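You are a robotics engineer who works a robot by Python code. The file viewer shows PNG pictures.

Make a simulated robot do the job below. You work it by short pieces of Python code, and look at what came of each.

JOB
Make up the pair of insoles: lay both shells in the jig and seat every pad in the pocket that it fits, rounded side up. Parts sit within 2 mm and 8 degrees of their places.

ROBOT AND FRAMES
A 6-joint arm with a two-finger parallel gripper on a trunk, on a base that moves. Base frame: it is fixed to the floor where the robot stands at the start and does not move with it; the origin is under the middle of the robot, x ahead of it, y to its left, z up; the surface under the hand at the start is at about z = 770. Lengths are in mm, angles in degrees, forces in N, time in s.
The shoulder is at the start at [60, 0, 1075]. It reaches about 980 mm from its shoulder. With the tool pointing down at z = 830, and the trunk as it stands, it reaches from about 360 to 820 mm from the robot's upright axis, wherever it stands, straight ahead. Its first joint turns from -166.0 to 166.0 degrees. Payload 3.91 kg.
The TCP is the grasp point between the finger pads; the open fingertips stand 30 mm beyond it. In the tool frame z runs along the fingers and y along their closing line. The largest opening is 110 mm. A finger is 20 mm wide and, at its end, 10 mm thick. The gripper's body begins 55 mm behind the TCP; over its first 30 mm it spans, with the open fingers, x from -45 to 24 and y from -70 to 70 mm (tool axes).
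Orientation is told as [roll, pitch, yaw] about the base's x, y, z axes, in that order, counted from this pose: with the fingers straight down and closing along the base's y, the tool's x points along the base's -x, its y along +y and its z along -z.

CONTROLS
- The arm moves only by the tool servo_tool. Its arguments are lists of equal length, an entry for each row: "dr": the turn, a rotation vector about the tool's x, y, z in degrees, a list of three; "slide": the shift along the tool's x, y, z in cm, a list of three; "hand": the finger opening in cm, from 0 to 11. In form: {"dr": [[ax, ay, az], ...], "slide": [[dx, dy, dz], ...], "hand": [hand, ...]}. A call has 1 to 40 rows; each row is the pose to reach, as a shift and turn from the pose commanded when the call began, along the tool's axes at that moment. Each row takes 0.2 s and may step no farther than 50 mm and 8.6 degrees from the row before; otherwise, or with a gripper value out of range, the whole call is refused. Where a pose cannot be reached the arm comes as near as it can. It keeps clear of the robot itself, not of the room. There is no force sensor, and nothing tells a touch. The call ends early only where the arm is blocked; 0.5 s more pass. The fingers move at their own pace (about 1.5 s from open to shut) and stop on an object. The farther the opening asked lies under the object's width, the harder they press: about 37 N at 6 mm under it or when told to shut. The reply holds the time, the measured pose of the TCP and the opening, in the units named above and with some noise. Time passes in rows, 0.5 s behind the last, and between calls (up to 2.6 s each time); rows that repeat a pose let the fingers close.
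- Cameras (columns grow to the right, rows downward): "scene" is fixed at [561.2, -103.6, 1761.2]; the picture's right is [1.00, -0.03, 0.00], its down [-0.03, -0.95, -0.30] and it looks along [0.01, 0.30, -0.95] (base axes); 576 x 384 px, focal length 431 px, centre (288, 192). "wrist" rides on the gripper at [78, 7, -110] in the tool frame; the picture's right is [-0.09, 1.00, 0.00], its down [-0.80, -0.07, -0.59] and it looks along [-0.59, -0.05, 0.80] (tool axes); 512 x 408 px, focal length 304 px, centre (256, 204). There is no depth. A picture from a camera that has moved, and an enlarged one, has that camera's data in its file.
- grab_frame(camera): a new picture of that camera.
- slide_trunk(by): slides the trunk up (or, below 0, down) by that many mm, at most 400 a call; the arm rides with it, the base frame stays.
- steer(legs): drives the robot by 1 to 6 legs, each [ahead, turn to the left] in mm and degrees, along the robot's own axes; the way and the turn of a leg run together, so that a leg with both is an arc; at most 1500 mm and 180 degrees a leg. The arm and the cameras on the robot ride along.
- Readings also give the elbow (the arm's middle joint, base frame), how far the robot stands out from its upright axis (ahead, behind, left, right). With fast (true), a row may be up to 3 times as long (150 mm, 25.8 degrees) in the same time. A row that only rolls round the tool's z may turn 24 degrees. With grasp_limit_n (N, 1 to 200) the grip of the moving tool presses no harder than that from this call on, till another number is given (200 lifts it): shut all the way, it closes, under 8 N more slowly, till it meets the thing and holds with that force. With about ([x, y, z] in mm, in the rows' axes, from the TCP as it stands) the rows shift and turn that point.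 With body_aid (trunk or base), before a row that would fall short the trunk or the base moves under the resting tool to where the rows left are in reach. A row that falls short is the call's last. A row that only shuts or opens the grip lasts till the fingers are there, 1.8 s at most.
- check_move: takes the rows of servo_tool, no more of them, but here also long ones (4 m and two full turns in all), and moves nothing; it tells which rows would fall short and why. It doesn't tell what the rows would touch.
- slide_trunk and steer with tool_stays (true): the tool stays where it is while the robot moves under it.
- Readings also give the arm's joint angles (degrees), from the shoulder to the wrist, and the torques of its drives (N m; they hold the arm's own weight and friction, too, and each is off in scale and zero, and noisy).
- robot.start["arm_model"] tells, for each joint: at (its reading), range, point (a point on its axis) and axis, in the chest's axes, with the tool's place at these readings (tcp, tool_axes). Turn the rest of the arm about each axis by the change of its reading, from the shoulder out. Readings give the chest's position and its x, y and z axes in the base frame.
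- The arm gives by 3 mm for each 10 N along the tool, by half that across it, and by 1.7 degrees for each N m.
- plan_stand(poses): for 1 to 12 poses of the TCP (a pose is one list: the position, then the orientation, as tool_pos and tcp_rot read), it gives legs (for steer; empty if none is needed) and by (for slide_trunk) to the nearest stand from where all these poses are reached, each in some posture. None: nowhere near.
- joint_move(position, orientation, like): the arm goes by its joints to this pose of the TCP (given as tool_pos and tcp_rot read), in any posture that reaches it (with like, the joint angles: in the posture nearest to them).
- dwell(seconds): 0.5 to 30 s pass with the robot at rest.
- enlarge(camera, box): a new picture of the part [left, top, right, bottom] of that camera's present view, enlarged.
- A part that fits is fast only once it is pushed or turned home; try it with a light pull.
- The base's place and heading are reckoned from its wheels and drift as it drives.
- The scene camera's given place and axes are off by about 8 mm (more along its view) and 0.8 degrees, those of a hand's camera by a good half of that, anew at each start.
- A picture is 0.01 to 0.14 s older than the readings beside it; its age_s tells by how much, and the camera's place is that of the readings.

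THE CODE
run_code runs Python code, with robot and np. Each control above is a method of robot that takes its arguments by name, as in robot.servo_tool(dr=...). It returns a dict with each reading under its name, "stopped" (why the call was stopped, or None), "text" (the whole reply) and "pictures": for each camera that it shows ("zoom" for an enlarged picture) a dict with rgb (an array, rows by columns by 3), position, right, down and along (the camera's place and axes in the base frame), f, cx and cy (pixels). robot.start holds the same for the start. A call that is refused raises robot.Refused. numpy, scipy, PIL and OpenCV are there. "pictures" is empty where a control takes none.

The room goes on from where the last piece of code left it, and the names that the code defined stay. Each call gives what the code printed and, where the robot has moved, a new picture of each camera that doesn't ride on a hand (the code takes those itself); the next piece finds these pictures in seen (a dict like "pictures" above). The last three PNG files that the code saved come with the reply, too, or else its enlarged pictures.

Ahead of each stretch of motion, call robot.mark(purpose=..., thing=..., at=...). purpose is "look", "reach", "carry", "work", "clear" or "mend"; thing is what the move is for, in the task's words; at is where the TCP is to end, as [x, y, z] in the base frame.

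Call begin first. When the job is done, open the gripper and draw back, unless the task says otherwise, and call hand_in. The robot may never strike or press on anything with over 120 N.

Request:
begin()

```text
The code runs in /workdir/runs/start0.
time: 0.0
tool_pos: [482.1, -51.2, 1031.1]
tcp_rot: [0.0, 0.0, 0.0]
grip_width: 110.0
joint angles: [7.0, 12.6, 0.0, 119.5, 0.0, 47.9, -7.0]
joint torques: [-0.44, -14.82, 0.18, -7.24, -0.01, 0.05, -0.05]
elbow: [185.4, -16.3, 1455.7]
trunk travel left (down, up): [-500.0, 110.0]
robot x, y, heading: [-2.5, -3.3, 0.1]
stands out: [531.0, 260.0, 263.0, 263.0]
chest position: [-0.3, 1.1, 1074.3]
chest axes: [[1.0, 0.0, -0.0001], [0.0, 1.0, 0.0], [0.0001, 0.0, 1.0]]
at 0 s; pictures: scene
```

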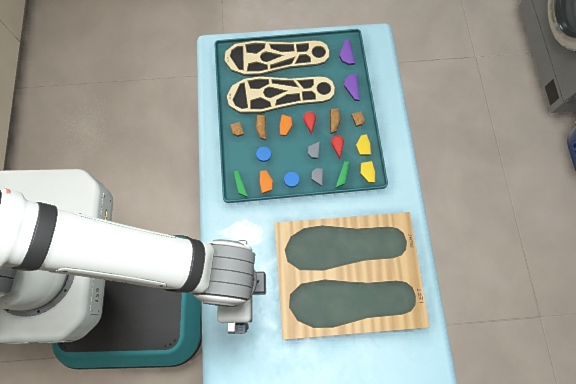

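```python
print(robot.start.keys())
for k,v in robot.start.items():
    if k not in('pictures',): print(k, v)
p=robot.start['pictures']['scene']
print({k:v for k,v in p.items() if k!='rgb'})
r=robot.enlarge(camera='scene',box=[205,20,395,210])
print(r['text'])
z1=r['pictures']['zoom']
print({k:v for k,v in z1.items() if k!='rgb'}, z1['rgb'].shape)
r=robot.enlarge(camera='scene',box=[265,200,440,350])
z2=r['pictures']['zoom']
r=robot.grab_frame(camera='wrist')
w0=r['pictures']['wrist']
from PIL import Image
Image.fromarray(z1['rgb']).save('z1.png');Image.fromarray(z2['rgb']).save('z2.png');Image.fromarray(w0['rgb']).save('w0.png')
```

```text
dict_keys(['stopped', 'text', 'time', 'tool_pos', 'tcp_rot', 'grip_width', 'joint angles', 'joint torques', 'elbow', 'trunk travel left (down, up)', 'robot x, y, heading', 'stands out', 'chest position', 'chest axes', 'pictures', 'arm_model'])
stopped None
text time: 0.0
tool_pos: [482.1, -51.2, 1031.1]
tcp_rot: [0.0, 0.0, 0.0]
grip_width: 110.0
joint angles: [7.0, 12.6, 0.0, 119.5, 0.0, 47.9, -7.0]
joint torques: [-0.44, -14.82, 0.18, -7.24, -0.01, 0.05, -0.05]
elbow: [185.4, -16.3, 1455.7]
trunk travel left (down, up): [-500.0, 110.0]
robot x, y, heading: [-2.5, -3.3, 0.1]
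stands out: [531.0, 260.0, 263.0, 263.0]
chest position: [-0.3, 1.1, 1074.3]
chest axes: [[1.0, 0.0, -0.0001], [0.0, 1.0, 0.0], [0.0001, 0.0, 1.0]]
time 0.0
tool_pos [482.1, -51.2, 1031.1]
tcp_rot [0.0, 0.0, 0.0]
grip_width 110.0
joint angles [7.0, 12.6, 0.0, 119.5, 0.0, 47.9, -7.0]
joint torques [-0.44, -14.82, 0.18, -7.24, -0.01, 0.05, -0.05]
elbow [185.4, -16.3, 1455.7]
trunk travel left (down, up) [-500.0, 110.0]
robot x, y, heading [-2.5, -3.3, 0.1]
stands out [531.0, 260.0, 263.0, 263.0]
chest position [-0.3, 1.1, 1074.3]
chest axes [[1.0, 0.0, -0.0001], [0.0, 1.0, 0.0], [0.0001, 0.0, 1.0]]
arm_model {'at': [6.98, 12.59, 0.0, 119.52, 0.0, 47.89, -6.97], 'range': [[-164.0, 164.0], [-84.0, 118.0], [0.0, 0.0], [2.0, 147.0], [-164.0, 164.0], [-115.0, 115.0], [-172.0, 172.0]], 'point': [[59.9, 0.0, -159.8], [59.9, 0.0, 0.2], [85.8, -3.2, 117.3], [183.0, -15.1, 382.3], [295.4, -28.8, 331.0], [480.6, -51.5, 162.3], [480.7, -51.5, 92.3]], 'axis': [[0.0001, 0.0, -1.0], [0.1215, 0.9926, 0.0], [0.0, 0.0, 0.0], [0.1215, 0.9926, 0.0], [0.7365, -0.0901, -0.6704], [0.1214, 0.9926, 0.0], [0.0001, 0.0, -1.0]], 'slides': [False, False, False, False, False, False, False], 'tcp': [480.7, -51.5, -42.7], 'tool_axes': [[-1.0, 0.0001, -0.0001], [0.0001, 1.0, 0.0], [0.0001, 0.0, -1.0]]}
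{'position': array([ 561.2, -103.6, 1761.2]), 'right': array([ 0.9995, -0.0314,  0.    ]), 'down': array([-0.0299, -0.9521, -0.3043]), 'along': array([ 0.0096,  0.3042, -0.9526]), 'f': 430.6, 'cx': 288.0, 'cy': 192.0, 'age_s': 0.113}
2.02 times; it has an f, cx and cy of its own
{'position': array([ 561.2, -103.6, 1761.2]), 'right': array([ 0.9995, -0.0314,  0.    ]), 'down': array([-0.0299, -0.9521, -0.3043]), 'along': array([ 0.0096,  0.3042, -0.9526]), 'f': 870.3, 'cx': 263.7, 'cy': 347.6, 'age_s': 0.113} (384, 576, 3)
at 0 s; pictures: z1.png, z2.png, w0.png
```

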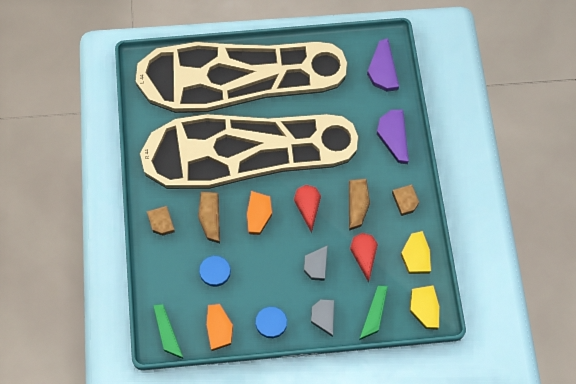

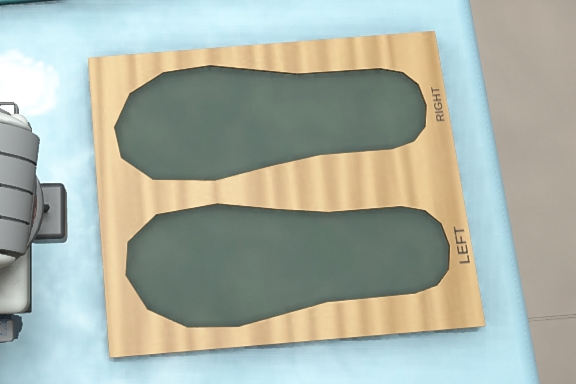

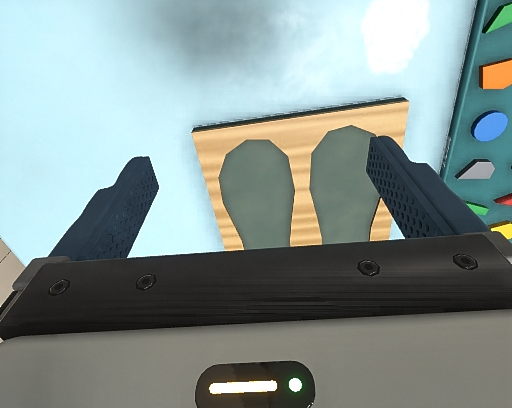

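```python
def zoom(box,name,cam='scene'):
    r=robot.enlarge(camera=cam,box=box)
    z=r['pictures']['zoom']
    Image.fromarray(z['rgb']).save(name+'.png')
    print(name,r['text'],z['rgb'].shape)
    return z
za=zoom([220,35,340,115],'za')
zb=zoom([222,105,318,169],'zb')
zc=zoom([290,100,386,164],'zc')
```

```text
za 4.80 times; it has an f, cx and cy of its own (384, 576, 3)
zb 6.00 times; it has an f, cx and cy of its own (384, 576, 3)
zc 6.00 times; it has an f, cx and cy of its own (384, 576, 3)
at 0 s; pictures: za.png, zb.png, zc.png
```

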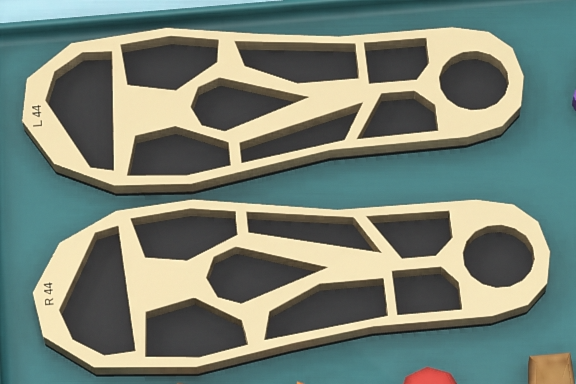

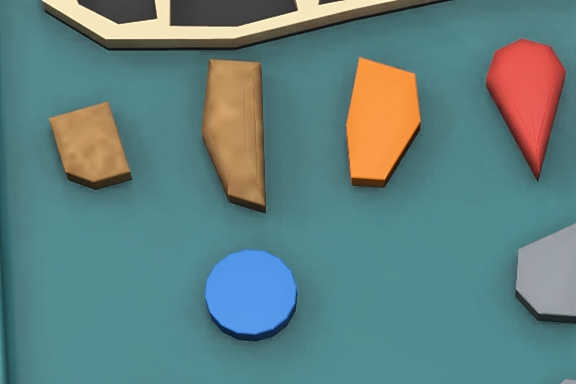

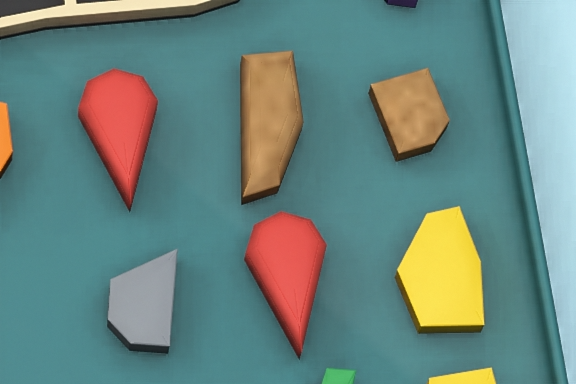

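```python
zd=zoom([222,140,318,204],'zd')
ze=zoom([290,130,386,194],'ze')
zf=zoom([290,35,386,105],'zf')
```

```text
zd 6.00 times; it has an f, cx and cy of its own (384, 576, 3)
ze 6.00 times; it has an f, cx and cy of its own (384, 576, 3)
zf 5.49 times; it has an f, cx and cy of its own (384, 576, 3)
at 0 s; pictures: zd.png, ze.png, zf.png
```

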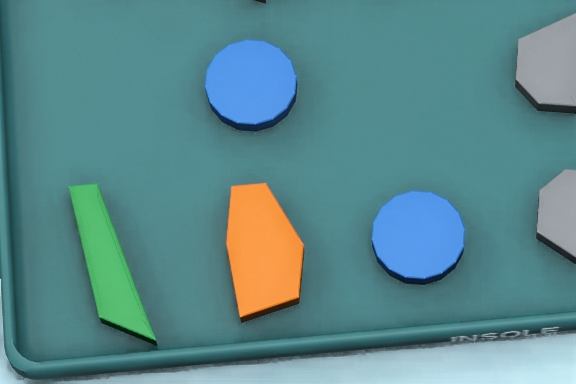

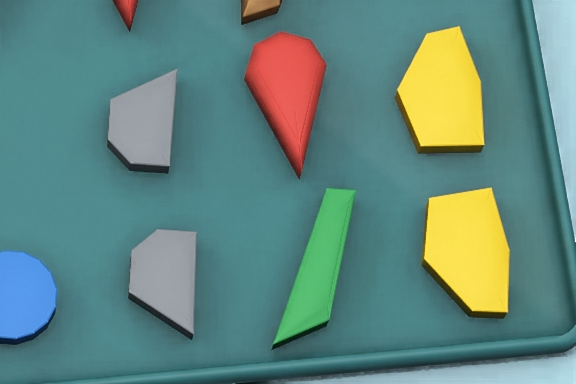

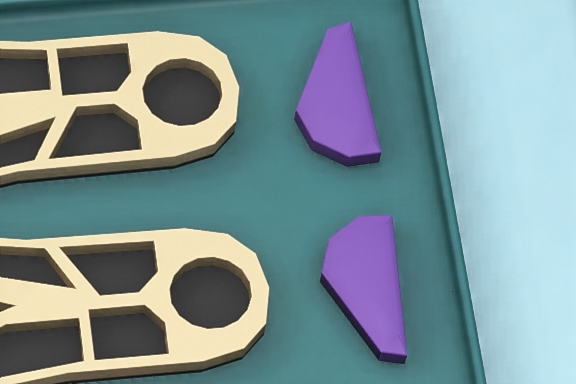

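```python
import cv2, pickle
from scipy.spatial.transform import Rotation as Rot
def Z(box,cam='scene'):
    return robot.enlarge(camera=cam,box=box)['pictures']['zoom']
def camR(p): return np.array([p['right'],p['down'],p['along']],float)
def proj(p,X):
    X=np.asarray(X,float); c=(X-p['position'])@camR(p).T
    return np.stack([p['f']*c[...,0]/c[...,2]+p['cx'],p['f']*c[...,1]/c[...,2]+p['cy']],-1)
def back(p,uv,z):
    uv=np.asarray(uv,float)
    d=np.stack([(uv[...,0]-p['cx'])/p['f'],(uv[...,1]-p['cy'])/p['f'],np.ones(uv.shape[:-1])],-1)@camR(p)
    t=(z-p['position'][2])/d[...,2]
    return p['position']+d*t[...,None]
tiles0=[]
for y in range(20,340,56):
    for x in (205,285,365):
        tiles0.append(Z([x,y,x+96,y+64]))
def topdown(ps,x0,x1,y0,y1,z,s=3):
    xs=x0+(np.arange(int((x1-x0)*s))+.5)/s; ys=y1-(np.arange(int((y1-y0)*s))+.5)/s
    X,Y=np.meshgrid(xs,ys); P=np.stack([X,Y,np.full_like(X,z)],-1)
    out=np.zeros(X.shape+(3,),np.uint8); best=np.full(X.shape,0.)
    for p in ps:
        uv=proj(p,P).astype(np.float32); h,w=p['rgb'].shape[:2]
        sc=np.minimum(np.minimum(uv[...,0],w-uv[...,0]),np.minimum(uv[...,1],h-uv[...,1]))
        im=cv2.remap(p['rgb'],uv[...,0]-.5,uv[...,1]-.5,cv2.INTER_CUBIC)
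        m=sc>best; out[m]=im[m]; best[m]=sc[m]
    return out
def save(im,n): Image.fromarray(im).save(n+'.png')
save(topdown(tiles0,380,840,160,700,783,2.2),'td_tray')
save(topdown(tiles0,500,900,-160,180,783,2.5),'td_jig')
print({k:v for k,v in w0.items() if k!='rgb'})
```

```text
{'position': array([ 404.4,  -44.4, 1143.7]), 'right': array([8.770e-02, 9.961e-01, 8.000e-04]), 'down': array([ 0.8008, -0.0711,  0.5948]), 'along': array([ 0.5926, -0.0516, -0.8039]), 'f': 303.9, 'cx': 256.0, 'cy': 204.0, 'age_s': 0.106}
at 0 s; pictures: td_tray.png, td_jig.png
```

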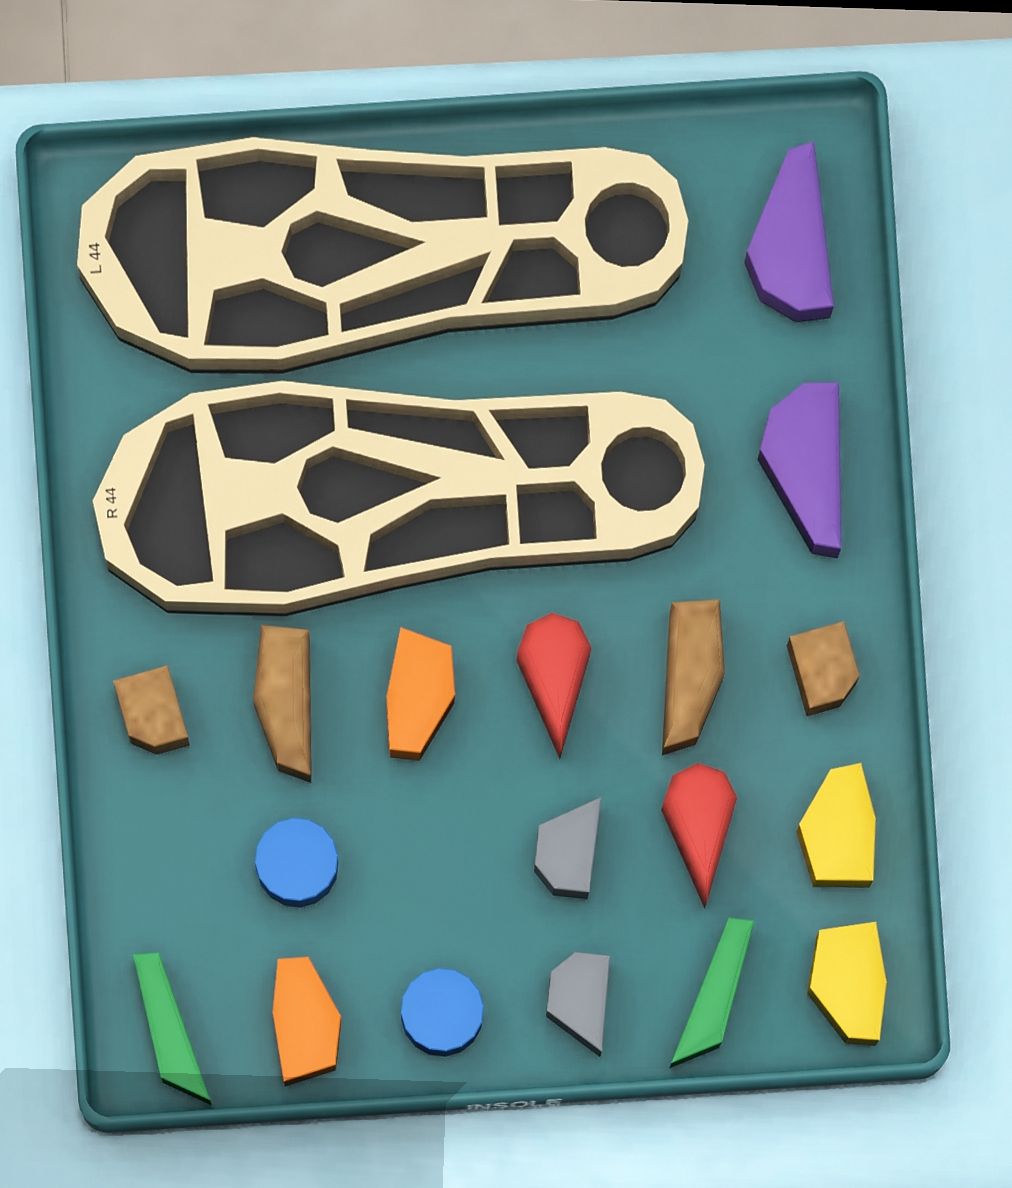

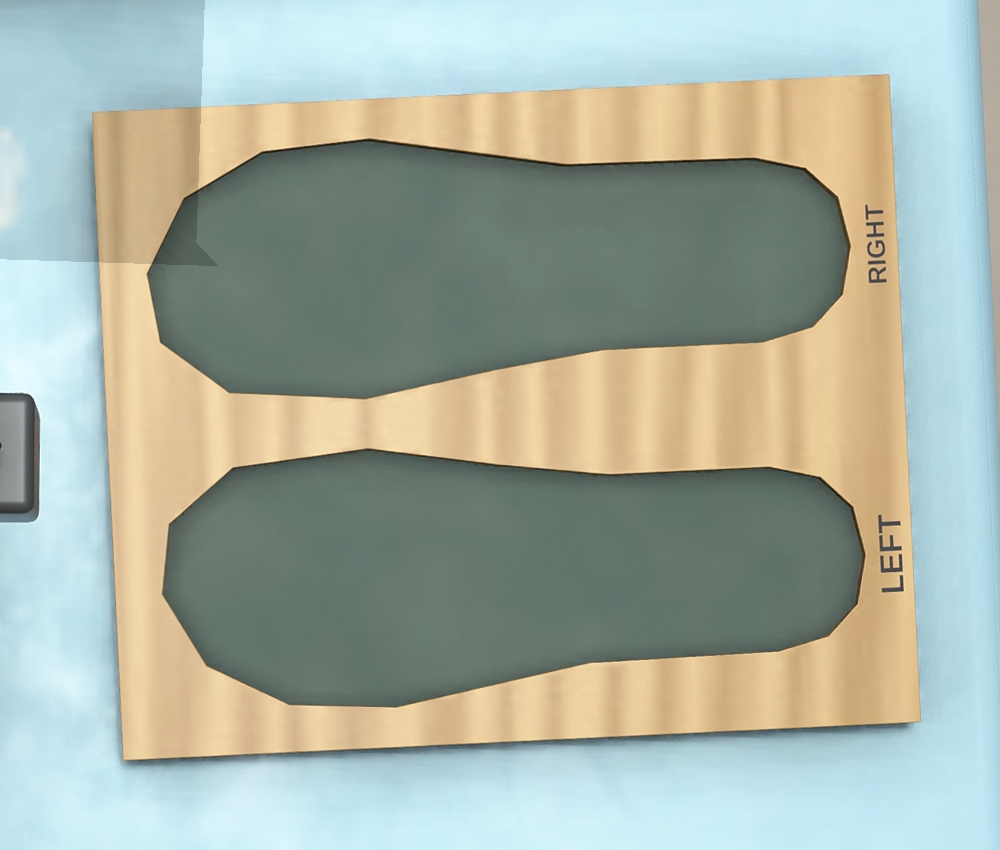

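```python
wa=Z([180,85,300,181],'wrist'); wb=Z([300,85,420,181],'wrist'); wc=Z([412,0,512,80],'wrist'); wd=Z([412,80,512,160],'wrist'); we=Z([412,150,512,230],'wrist')
print({k:v for k,v in wa.items() if k!='rgb'},wa['rgb'].shape)
save(np.hstack([wa['rgb'],wb['rgb']]),'wab'); save(np.hstack([wc['rgb'],wd['rgb'],we['rgb']]),'wcd')
```

```text
{'position': array([ 404.4,  -44.4, 1143.7]), 'right': array([8.770e-02, 9.961e-01, 8.000e-04]), 'down': array([ 0.8008, -0.0711,  0.5948]), 'along': array([ 0.5926, -0.0516, -0.8039]), 'f': 1291.4, 'cx': 324.0, 'cy': 505.8, 'age_s': 0.106} (408, 512, 3)
at 0 s; pictures: wab.png, wcd.png
```

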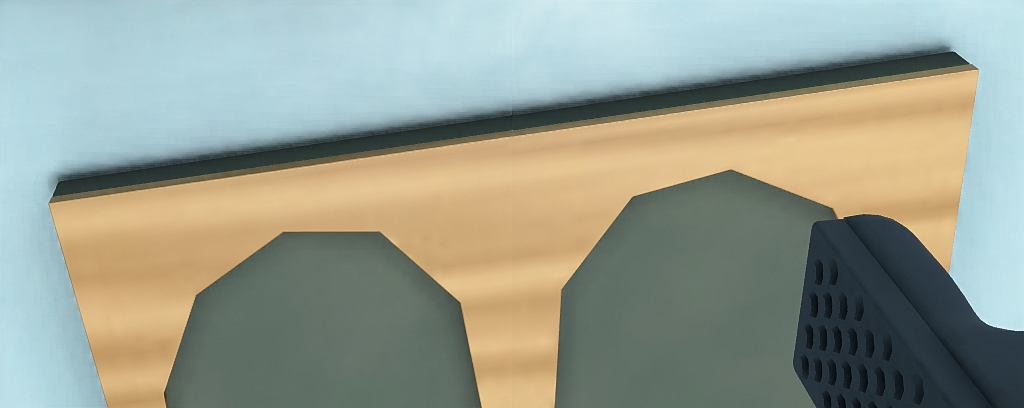

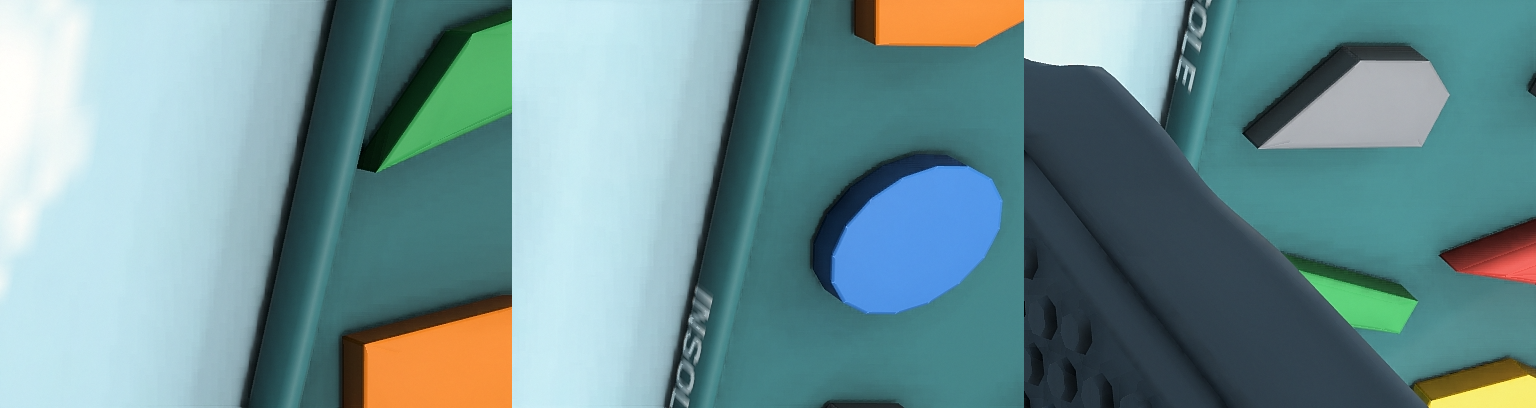

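```python
poses=[[740,595,805,0,0,90],[745,490,805,0,0,90],[455,230,805,0,0,-90],[770,255,805,0,0,90],[820,-45,815,0,0,0],[815,80,815,0,0,0],[595,-60,815,0,0,90],[555,585,805,0,0,0],[740,595,880,0,0,90],[820,-45,880,0,0,0],[455,230,880,0,0,90]]
r=robot.plan_stand(poses=poses); print(r['text'])
a=Z([0,150,260,384]); save(a['rgb'],'base')
p=robot.start['pictures']['scene']
for z in (0,200,300,400): print(z,back(p,[[200,330],[130,367],[55,350]],z).round())
print(back(p,[[197,40],[203,380],[390,25],[455,380]],770).round())
```

```text
legs: [[0.0, 14.9], [1164.3, 0.0], [0.0, -104.9]]
by: 0.0
0 [[ 219.  -94.    0.]
 [ -43. -220.    0.]
 [-336. -150.    0.]]
200 [[ 258.  -95.  200.]
 [  26. -207.  200.]
 [-234. -145.  200.]]
300 [[ 277.  -96.  300.]
 [  60. -200.  300.]
 [-183. -142.  300.]]
400 [[ 296.  -96.  400.]
 [  94. -194.  400.]
 [-132. -140.  400.]]
[[ 337.  655.  770.]
 [ 378. -200.  770.]
 [ 868.  687.  770.]
 [ 912. -217.  770.]]
at 0 s; pictures: scene, base.png
```

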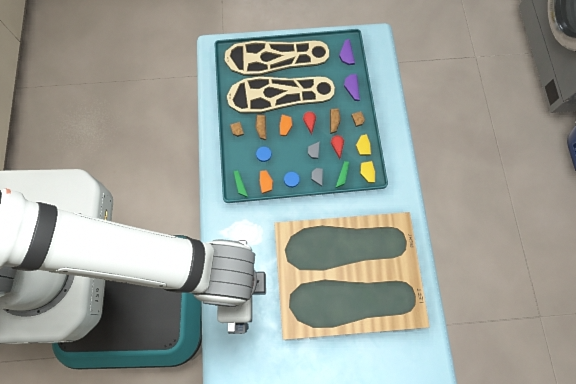

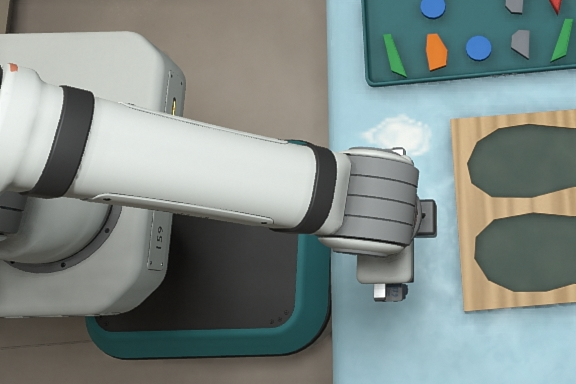

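```python
def ray(p,uv):
    d=np.array([(uv[0]-p['cx'])/p['f'],(uv[1]-p['cy'])/p['f'],1.])@camR(p); return np.array(p['position'],float),d/np.linalg.norm(d)
def tri(rs):
    A=np.zeros((3,3));b=np.zeros(3)
    for o,d in rs:
        M=np.eye(3)-np.outer(d,d);A+=M;b+=M@o
    X=np.linalg.solve(A,b); return X,[np.linalg.norm(np.cross(X-o,d)).round(1) for o,d in rs]
sp=robot.start['pictures']['scene']
def sray(x,y,z=783):
    o=np.array(sp['position']); d=np.array([x,y,z])-o; return o,d/np.linalg.norm(d)
for (u,v),(p,uv) in [((124,760),(wa,(49,203))),((92.5,112.5),(wb,(979-512,70))),((147.5,274),(wb,(731-512,170))),((162.5,593),(wa,(284,232)))]:
    x,y=500+u/2.5,180-v/2.5
    print((x,y),back(p,uv,783).round(1),tri([sray(x,y),ray(p,uv)]))
for (u,v),(p,uv) in [((600,1050),(we,(1259-1024,148))),((609,956),(we,(1422-1024,146))),((285,1080),(wd,(876-512,44))),((210,1099),(wc,(377,172)))]:
    x,y=380+u/2.2,700-v/2.2
    print((round(x,1),round(y,1)),back(p,uv,783).round(1),tri([sray(x,y),ray(p,uv)]))
```

```text
(549.6, -124.0) [ 552.  -138.8  783. ] (array([ 546.92969962, -128.66406779,  802.38583929]), [np.float64(5.8), np.float64(5.8)])
(537.0, 135.0) [536.1 126.6 783. ] (array([538.41176591, 134.49718176, 772.93011767]), [np.float64(3.3), np.float64(3.3)])
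(559.0, 70.4) [559.4  60.7 783. ] (array([560.16266551,  66.45846376, 779.35792778]), [np.float64(4.7), np.float64(4.7)])
(565.0, -57.19999999999999) [567.3 -70.5 783. ] (array([563.366275  , -63.72597631, 795.56721931]), [np.float64(6.1), np.float64(6.1)])
(652.7, 222.7) [652.  216.1 783. ] (array([654.49747119, 222.17761133, 777.92338804]), [np.float64(2.5), np.float64(2.5)])
(656.8, 265.5) [655.2 260.2 783. ] (array([658.22474995, 266.12078105, 777.73461111]), [np.float64(1.5), np.float64(1.5)])
(509.5, 209.1) [528.5 207.8 783. ] (array([515.55295865, 195.41755989, 809.19351204]), [np.float64(6.8), np.float64(6.8)])
(475.5, 200.5) [471.1 190.7 783. ] (array([474.43802338, 206.7713175 , 759.80551773]), [np.float64(1.3), np.float64(1.3)])
at 0 s; pictures: none, as the robot has not moved
```

```python
robot.mark(purpose='reach',thing='shells and pads on the tray',at=[537,134,1031])
r=robot.steer(legs=[[0,90],[134,0],[85,-90]])
print(r['text'])
r=robot.grab_frame(camera='wrist'); print(r['text']); save(r['pictures']['wrist']['rgb'],'w1')
```

```text
time: 9.4
tool_pos: [536.6, 154.4, 1031.0]
tcp_rot: [0.1, 0.0, -0.9]
grip_width: 110.0
joint angles: [7.1, 12.6, 0.0, 119.5, 0.0, 47.9, -7.1]
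joint torques: [-0.9, -15.17, 0.32, -7.23, 0.0, 0.04, -0.01]
elbow: [237.8, 195.4, 1456.3]
trunk travel left (down, up): [-500.0, 110.0]
robot x, y, heading: [58.0, 212.9, -0.8]
stands out: [531.0, 260.0, 263.0, 263.0]
chest position: [57.2, 213.5, 1074.9]
chest axes: [[0.9999, -0.0134, -0.0001], [0.0134, 0.9999, 0.0], [0.0001, 0.0, 1.0]]
taken
at 9 s; pictures: scene, w1.png
```

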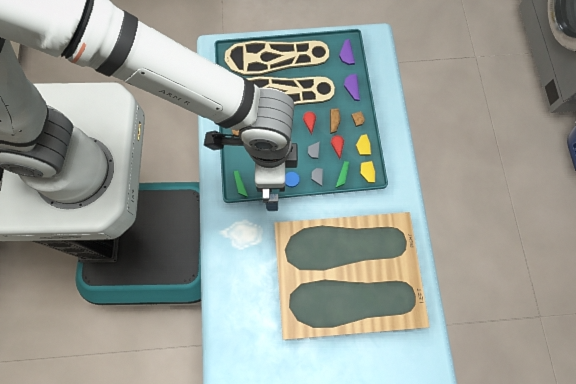

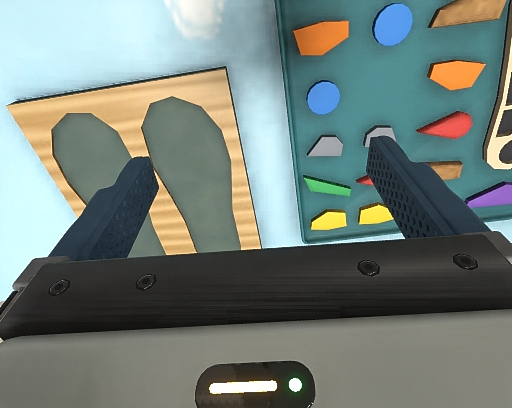

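```python
last=r
for i in range(6):
    q=robot.grab_frame(camera='wrist'); p=q['pictures']['wrist']; print(p['position'],p['right'],p['along'],p['age_s'])
print(q.keys())
def wtiles(boxes): return [Z(b,'wrist') for b in boxes]
V1=wtiles([[x,y,x+128,y+102] for y in (0,80,160) for x in (0,96,192,288,384)])
print([ (t['position'],t['f'],t['cx'],t['cy']) for t in V1[:3]])
save(topdown(V1,480,900,-160,520,783,1.8),'td1')
```

```text
[ 459.6  163.8 1142.7] [1.029e-01 9.947e-01 5.000e-04] [ 0.5908 -0.0607 -0.8045] 0.121
[ 459.6  163.8 1142.7] [1.029e-01 9.947e-01 5.000e-04] [ 0.5908 -0.0607 -0.8045] 0.121
[ 459.6  163.8 1142.7] [1.029e-01 9.947e-01 5.000e-04] [ 0.5908 -0.0607 -0.8045] 0.121
[ 459.6  163.8 1142.7] [1.029e-01 9.947e-01 5.000e-04] [ 0.5908 -0.0607 -0.8045] 0.121
[ 459.6  163.8 1142.7] [1.029e-01 9.947e-01 5.000e-04] [ 0.5908 -0.0607 -0.8045] 0.121
[ 459.6  163.8 1142.7] [1.029e-01 9.947e-01 5.000e-04] [ 0.5908 -0.0607 -0.8045] 0.121
dict_keys(['stopped', 'text', 'taken', 'pictures'])
[(array([ 459.6,  163.8, 1142.7]), 1215.4, 1024.0, 816.0), (array([ 459.6,  163.8, 1142.7]), 1215.4, 640.0, 816.0), (array([ 459.6,  163.8, 1142.7]), 1215.4, 256.0, 816.0)]
at 9 s; pictures: td1.png
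```

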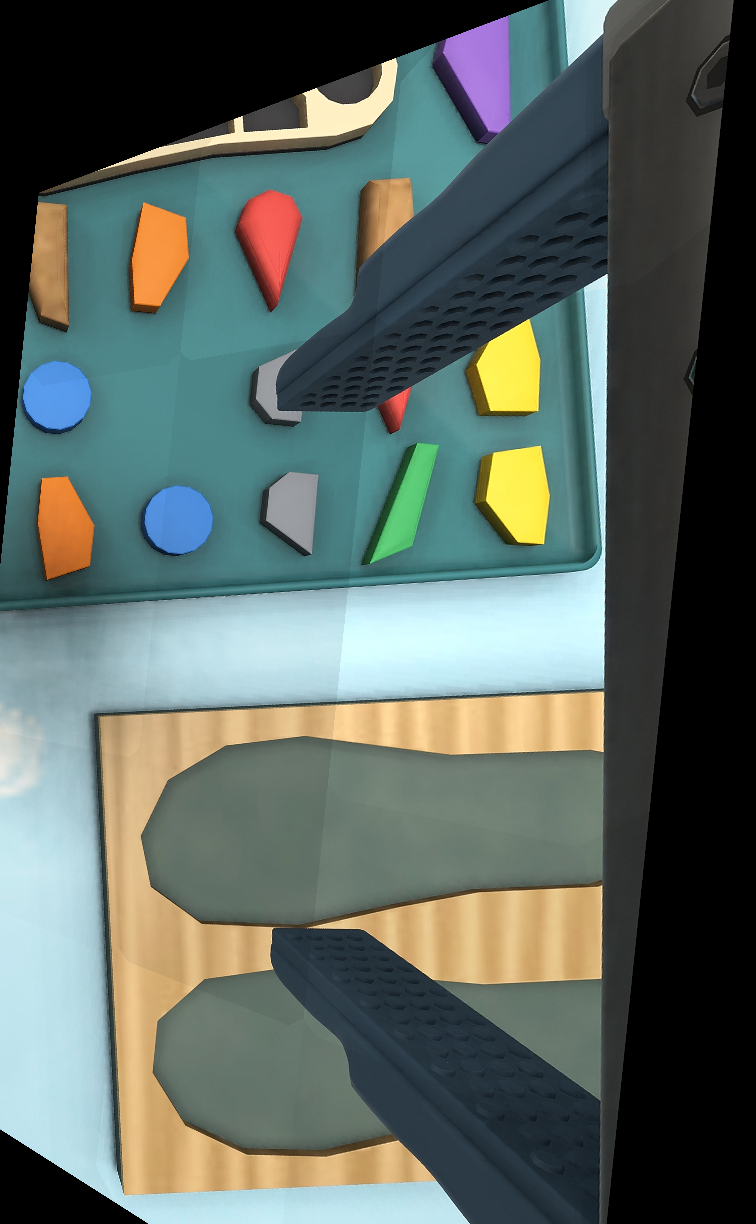

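```python
fa=Z([60,140,188,262],'wrist'); fb=Z([350,120,478,242],'wrist')
fa6=Z([100,140,185,208],'wrist'); fb6=Z([345,120,430,188],'wrist')
save(np.hstack([fa['rgb'],fb['rgb']]),'f1'); save(cv2.resize(np.hstack([fa6['rgb'],fb6['rgb']]),None,fx=1.5,fy=1.5,interpolation=cv2.INTER_CUBIC),'f2')
for p in (fa,fb,fa6,fb6): print(p['f'],p['cx'],p['cy'])
R0=np.diag([-1.,1,-1])
def rpy2R(rpy): return Rot.from_euler('xyz',rpy,degrees=True).as_matrix()@R0
def R2rpy(R): return Rot.from_matrix(R@R0.T).as_euler('xyz',degrees=True)
for rd,p in ((robot.start,w0),(last,fa)):
    R=rpy2R(rd['tcp_rot']); print(R.T@(p['position']-rd['tool_pos'])); print((camR(p)@R).round(4))
p=last['pictures']; print(p.keys())
for k in p: print({a:b for a,b in p[k].items() if a!='rgb'})
```

```text
1016.2 697.4 214.0
1016.2 -272.4 280.9
1823.2 937.0 384.0
1823.2 -533.0 504.0
[  77.7    6.8 -112.6]
[[-8.770e-02  9.961e-01 -8.000e-04]
 [-8.008e-01 -7.110e-02 -5.948e-01]
 [-5.926e-01 -5.160e-02  8.039e-01]]
Traceback (most recent call last):
  File "code10", line 10, in <module>
    R=rpy2R(rd['tcp_rot']); print(R.T@(p['position']-rd['tool_pos'])); print((camR(p)@R).round(4))
            ~~^^^^^^^^^^^
KeyError: 'tcp_rot'
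at 9 s; pictures: f1.png, f2.png
```

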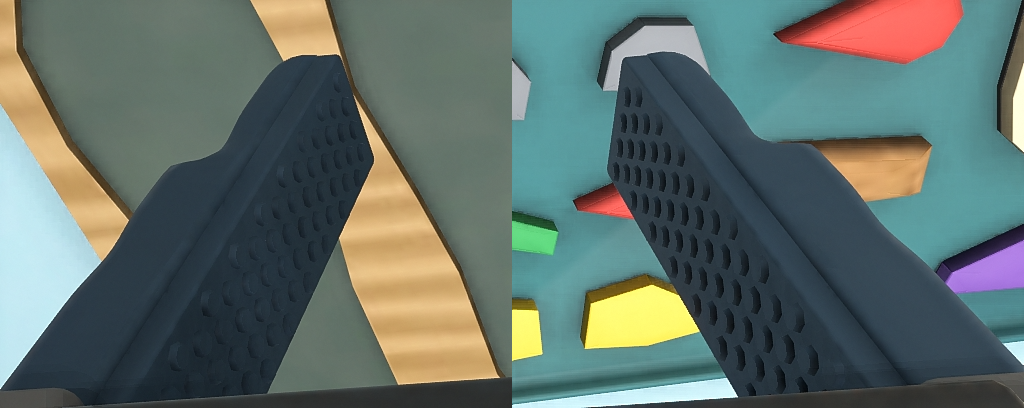

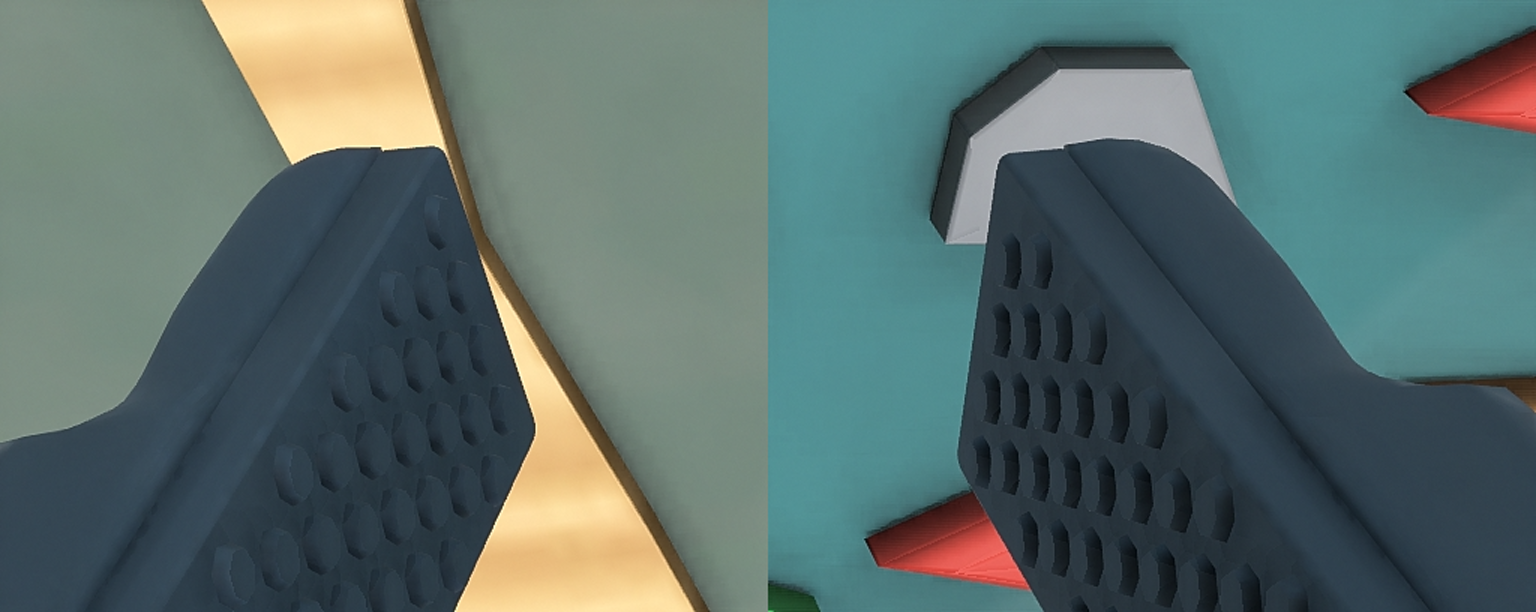

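```python
Mn_R=camR(w0)@R0   # rows: cam axes in tool frame
Mn_t=np.array([78.,7,-110])
def tray_(p,uv,MR=Mn_R,Mt=Mn_t):
    d=np.array([(uv[0]-p['cx'])/p['f'],(uv[1]-p['cy'])/p['f'],1.])@MR; return Mt,d
fc=[(fa6,(443/1.5,146/1.5)),(fa6,(537/1.5,430/1.5)),(fb6,((1000-768)/1.5,154/1.5)),(fb6,((956-768)/1.5,462/1.5))]
for p,uv in fc:
    o,d=tray_(p,uv); print((o+d*(30-o[2])/d[2]).round(2))
# far long edges
for p,uv,s in [(fa,(268,393),-1),(fa,(374,160),-1),(fb,(739-512,397),1),(fb,(608-512,168),1)]:
    o,d=tray_(p,uv); print((o+d*(s*55-o[1])/d[1]).round(2))
R=rpy2R([0.1,0,-0.9]); print(R.T@(fa['position']-np.array([536.6,154.4,1031.0]))); print((camR(fa)@R).round(4))
```

```text
[ 10.03 -53.98  30.  ]
[ -9.43 -53.99  30.  ]
[10.68 57.9  30.  ]
[-8.85 57.95 30.  ]
[-11.04 -55.   -20.59]
[-10.73 -55.    32.03]
[ -3.21  55.   -27.85]
[-2.97 55.   21.52]
[  77.13814948    8.38431762 -111.68553672]
[[-0.0873  0.9962  0.0012]
 [-0.8014 -0.0694 -0.594 ]
 [-0.5917 -0.0528  0.8044]]
at 9 s; pictures: none, as the robot has not moved
```

```python
S=4;X0,X1,Y0,Y1=380,840,160,700
TD=topdown(tiles0,X0,X1,Y0,Y1,783,S)
def px2w(c,X0=X0,Y1=Y1,S=S): c=np.asarray(c,float); return np.stack([X0+(c[...,0]+.5)/S,Y1-(c[...,1]+.5)/S],-1)
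def w2px(w,X0=X0,Y1=Y1,S=S): w=np.asarray(w,float); return np.stack([(w[...,0]-X0)*S-.5,(Y1-w[...,1])*S-.5],-1)
m=((TD[...,0]>200)&(TD[...,1]>185)&(TD[...,0].astype(int)-TD[...,2]>20)&(TD[...,2]>140)).astype(np.uint8)
cs,h=cv2.findContours(m,cv2.RETR_CCOMP,cv2.CHAIN_APPROX_NONE)
vis=TD.copy(); raw=[]
for i,c in enumerate(cs):
    a=cv2.contourArea(c)/S/S
    if a>300:
        ap=cv2.approxPolyDP(c,1.8,True)[:,0]
        raw.append((i,h[0][i][3],c[:,0],ap))
        print(i,h[0][i][3],round(a),len(ap),px2w(c[:,0]).mean(0).round())
        for k,q in enumerate(ap):
            cv2.circle(vis,tuple(int(v) for v in q),3,(255,0,0),-1)
save(vis[220:1150,100:1330],'vis')
```

```text
4 -1 21464 17 [560. 479.]
5 4 1529 9 [507. 446.]
7 4 1546 8 [580. 458.]
9 4 925 7 [632. 466.]
10 4 1310 6 [545. 481.]
11 4 1179 16 [673. 487.]
12 4 2104 9 [460. 470.]
13 4 984 6 [627. 504.]
14 4 1104 7 [572. 506.]
15 4 1417 7 [503. 507.]
20 -1 21452 17 [553. 591.]
21 20 1414 10 [500. 556.]
23 20 1105 7 [569. 566.]
25 20 988 7 [622. 575.]
26 20 1311 8 [538. 588.]
27 20 1181 16 [665. 598.]
28 20 2101 7 [452. 587.]
29 20 923 6 [622. 613.]
30 20 1545 8 [569. 615.]
31 20 1530 10 [495. 617.]
at 9 s; pictures: vis.png
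```

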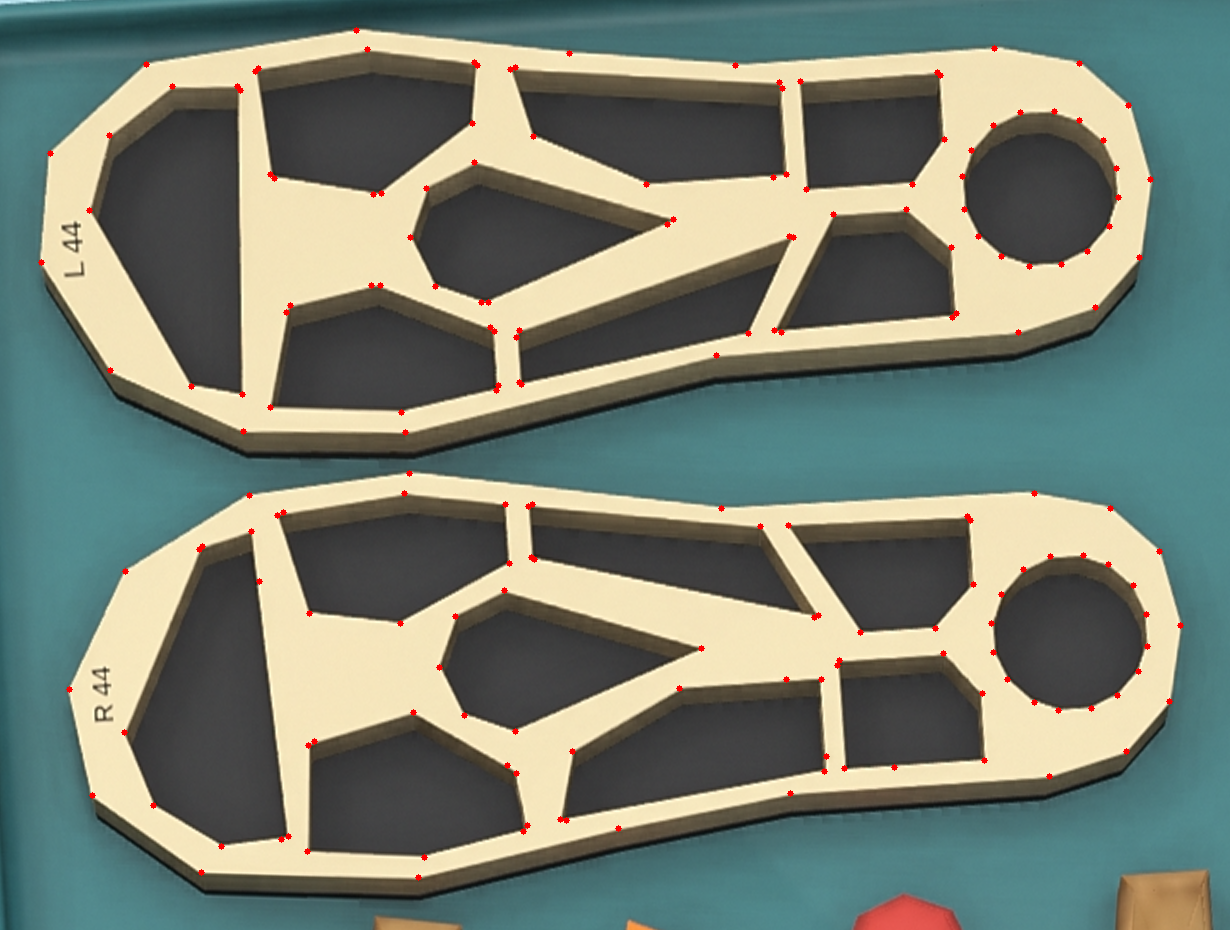

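```python
from scipy.optimize import least_squares
from scipy.ndimage import gaussian_filter1d
def area(P): return .5*np.sum(P[:,0]*np.roll(P[:,1],-1)-np.roll(P[:,0],-1)*P[:,1])
def ccw(P): P=np.array(P,float); return P if area(P)>0 else P[::-1].copy()
def cent(P):
    Q=np.roll(P,-1,0); c=P[:,0]*Q[:,1]-Q[:,0]*P[:,1]; return ((P+Q)*c[:,None]).sum(0)/(6*area(P))
def r2(a): a=np.radians(a); return np.array([[np.cos(a),-np.sin(a)],[np.sin(a),np.cos(a)]])
def xf(P,q): return np.asarray(P)@r2(q[2]).T+np.asarray(q[:2])
def z3(P,z): P=np.asarray(P,float); return np.concatenate([P,np.full(P.shape[:-1]+(1,),float(z))],-1)
def segs(P): return np.stack([P,np.roll(P,-1,0)],1)
def nrm(C,X):
    c=(X-C[1])@C[0].T; return c[...,:2]/c[...,2:],c[...,2]
def edge_obs(tiles,C,SG,fn,win=1.5,step=2.0,trim=1.2,thr=12):
    """C=(R rows,pos). SG n x2x3, material on the left of each segment seen from above. fn(prof)->score profile (inside..outside). returns idx, normalised xy, strength"""
    idx=[];P=[];D=[]
    for i,(a,b) in enumerate(SG):
        L=np.linalg.norm(b-a); tr=min(trim,L*.3); n=max(2,int((L-2*tr)/step)+1)
        for t in np.linspace(tr,L-tr,n): idx.append(i);P.append(a+(b-a)*t/L);D.append((b-a)/L)
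    idx=np.array(idx);P=np.array(P);D=np.array(D)
    u,dep=nrm(C,P); u2,_=nrm(C,P+D*.5); tg=u2-u; tg/=np.linalg.norm(tg,axis=1)[:,None]
    no=np.stack([-tg[:,1],tg[:,0]],1)   # outward in picture
    best=np.full(len(P),-1);bs=np.zeros(len(P))
    for k,t in enumerate(tiles):
        h,w=t['rgb'].shape[:2]; x=u[:,0]*t['f']+t['cx'];y=u[:,1]*t['f']+t['cy']
        mg=np.minimum(np.minimum(x,w-x),np.minimum(y,h-y))-(win/np.abs(dep)*t['f']+6)
        sc=np.where((mg>0)&(dep>20),t['f']+np.minimum(mg,100)*.01,0); m=sc>bs; best[m]=k;bs[m]=sc[m]
    oi=[];ou=[];os_=[]
    for k in set(best)-{-1}:
        t=tiles[k]; m=np.where(best==k)[0]
        wp=win/dep[m]*t['f']; W=int(np.ceil(wp.max()))+5; s=np.arange(-W,W+.01,.5)
        c=u[m]*t['f']+[t['cx']-.5,t['cy']-.5]
        im=t['rgb'].astype(np.float32); prof=0
        for dt in (-2,-1,0,1,2):
            q=(c+tg[m]*dt)[:,None]+no[m][:,None]*s[None,:,None]
            prof=prof+cv2.remap(im,q[...,0].astype(np.float32),q[...,1].astype(np.float32),cv2.INTER_LINEAR)/5
        g=fn(prof)
        g=np.where(np.abs(s)[None]<=wp[:,None]+.5,g,-1e3)
        j=g.argmax(1); ar=np.arange(len(m)); g0=g[ar,j];gm=g[ar,j-1];gp=g[ar,np.minimum(j+1,len(s)-1)]
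        ok=(g0>thr)&(gm>-500)&(gp>-500)
        d=s[j]+.5*.5*(gm-gp)/np.minimum(gm-2*g0+gp,-1e-6)
        uu=u[m]+no[m]*d[:,None]/t['f']
        oi+=list(idx[m][ok]);ou+=list(uu[ok]);os_+=list(g0[ok])
    return np.array(oi,int),np.array(ou).reshape(-1,2),np.array(os_)
def dgrad(v): return -gaussian_filter1d(v,1.6,axis=1,order=1)*2
def sh(v,k): return np.roll(v,-k,1)
def f_cream(prof):
    v=prof.mean(2); ins=sh(prof,-6)
    ok=(ins[...,0]>150)&(ins[...,1]>140)&(ins[...,0]>=ins[...,2])
    return np.where(ok,dgrad(v),0)
def f_wood(prof):
    v=prof[...,0]; ins=sh(prof,-6)
    ok=(ins[...,0]>150)&(ins[...,0]>ins[...,2]+30)
    return np.where(ok,dgrad(v),0)
def lres(C,SG,ob):
    i,u=ob[0],ob[1]; a,da=nrm(C,SG[i,0]);b,db=nrm(C,SG[i,1]); t=b-a;t/=np.linalg.norm(t,axis=1)[:,None]
    return ((u-a)[:,1]*t[:,0]-(u-a)[:,0]*t[:,1])*(da+db)/2
def bk(C,u,z):
    d=np.concatenate([u,np.ones(u.shape[:-1]+(1,))],-1)@C[0]; return C[1]+d*((z-C[1][2])/d[...,2])[...,None]
def orth(R): U,_,V=np.linalg.svd(R); return U@V
CS0=(orth(camR(sp)),np.array(sp['position'],float))
def refine_poly(tiles,C,P,z,fn,win=1.2,it=2,step=1.0,**k):
    for _ in range(it):
        ob=edge_obs(tiles,C,segs(z3(P,z)),fn,win=win,step=step,**k); w=bk(C,ob[1],z)[:,:2]; Ls=[]
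        for i,(a,b) in enumerate(segs(P)):
            q=w[ob[0]==i].astype(np.float32)
            if len(q)>=3: l=cv2.fitLine(q,cv2.DIST_HUBER,0.1,.001,.001)[:,0].astype(float); Ls.append((l[2:],l[:2]))
            else: Ls.append((a,(b-a)/np.linalg.norm(b-a)))
        N=[]
        for i in range(len(P)):
            (p1,d1),(p2,d2)=Ls[i-1],Ls[i]
            n1=np.array([-d1[1],d1[0]]);n2=np.array([-d2[1],d2[0]]); A=np.array([n1,n2,[.01,0],[0,.01]])
            N.append(np.linalg.lstsq(A,np.array([n1@p1,n2@p2,.01*P[i,0],.01*P[i,1]]),rcond=None)[0])
        P=np.array(N)
    return P
cL=dict(outer=[(42,262),(51,153),(146,64),(356,30),(569,53),(745,65),(994,48),(1079,63),(1128,105),(1150,179),(1139,257),(1095,307),(1018,332),(716,355),(405,432),(244,431),(110,370)],
purple=[(90,210),(109,135),(172,86),(238,88),(242,394),(191,386)],
yellow=[(257,70),(367,49),(476,63),(473,123),(378,193),(272,176)],
arch=[(512,68),(780,84),(786,174),(646,184),(533,136)],
cork=[(800,81),(939,72),(944,139),(912,184),(806,189)],
red=[(410,237),(426,188),(474,162),(674,220),(485,302),(435,286)],
orange=[(288,307),(376,285),(493,329),(497,389),(401,412),(270,407)],
green=[(518,331),(793,236),(748,333),(520,383)],
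grey=[(833,214),(906,209),(951,247),(955,315),(776,331)],
blue=[(1040+79*np.cos(a),188+79*np.sin(a)) for a in np.radians(np.arange(16)*22.5+8)])
SHL={}
for k,v in cL.items():
    P=ccw(px2w(np.array(v,float)+[100,220]))
    if k!='outer': P=P[::-1].copy()
    SHL[k]=refine_poly(tiles0,CS0,P,783,f_cream)
vis=TD.copy()
for P in SHL.values(): cv2.polylines(vis,[(w2px(P)*16).round().astype(np.int32)],True,(255,0,0),1,cv2.LINE_AA,4)
save(cv2.resize(vis[220:700,100:1300],None,fx=1.3,fy=1.3,interpolation=cv2.INTER_CUBIC),'vis')
for k,P in SHL.items(): print(k,np.linalg.norm(np.roll(P,-1,0)-P,axis=1).round(1))
```

```text
outer [36.  42.  79.  75.4 20.6 16.8 19.4 19.2 16.8 20.5 63.7 43.5 53.3 53.9
 33.2 27.2 32.9]
purple [19.1 19.7 16.5 76.8 13.1 50.3]
yellow [28.6 26.9 14.8 29.1 27.1 26.8]
arch [67.3 22.8 34.3 31.5 17.3]
cork [34.8 16.6 13.  26.6 26.8]
red [13.2 13.4 51.3 51.3 13.3 13.4]
orange [22.8 31.1 14.6 24.4 32.9 25.5]
green [72.7 26.3 58.2 12.9]
grey [18.4 14.4 16.6 45.2 32.4]
blue [7.7 7.5 7.8 7.5 7.5 7.6 7.5 7.5 7.4 7.8 7.9 7.4 7.3 7.8 7.4 7.4]
at 9 s; pictures: vis.png
```

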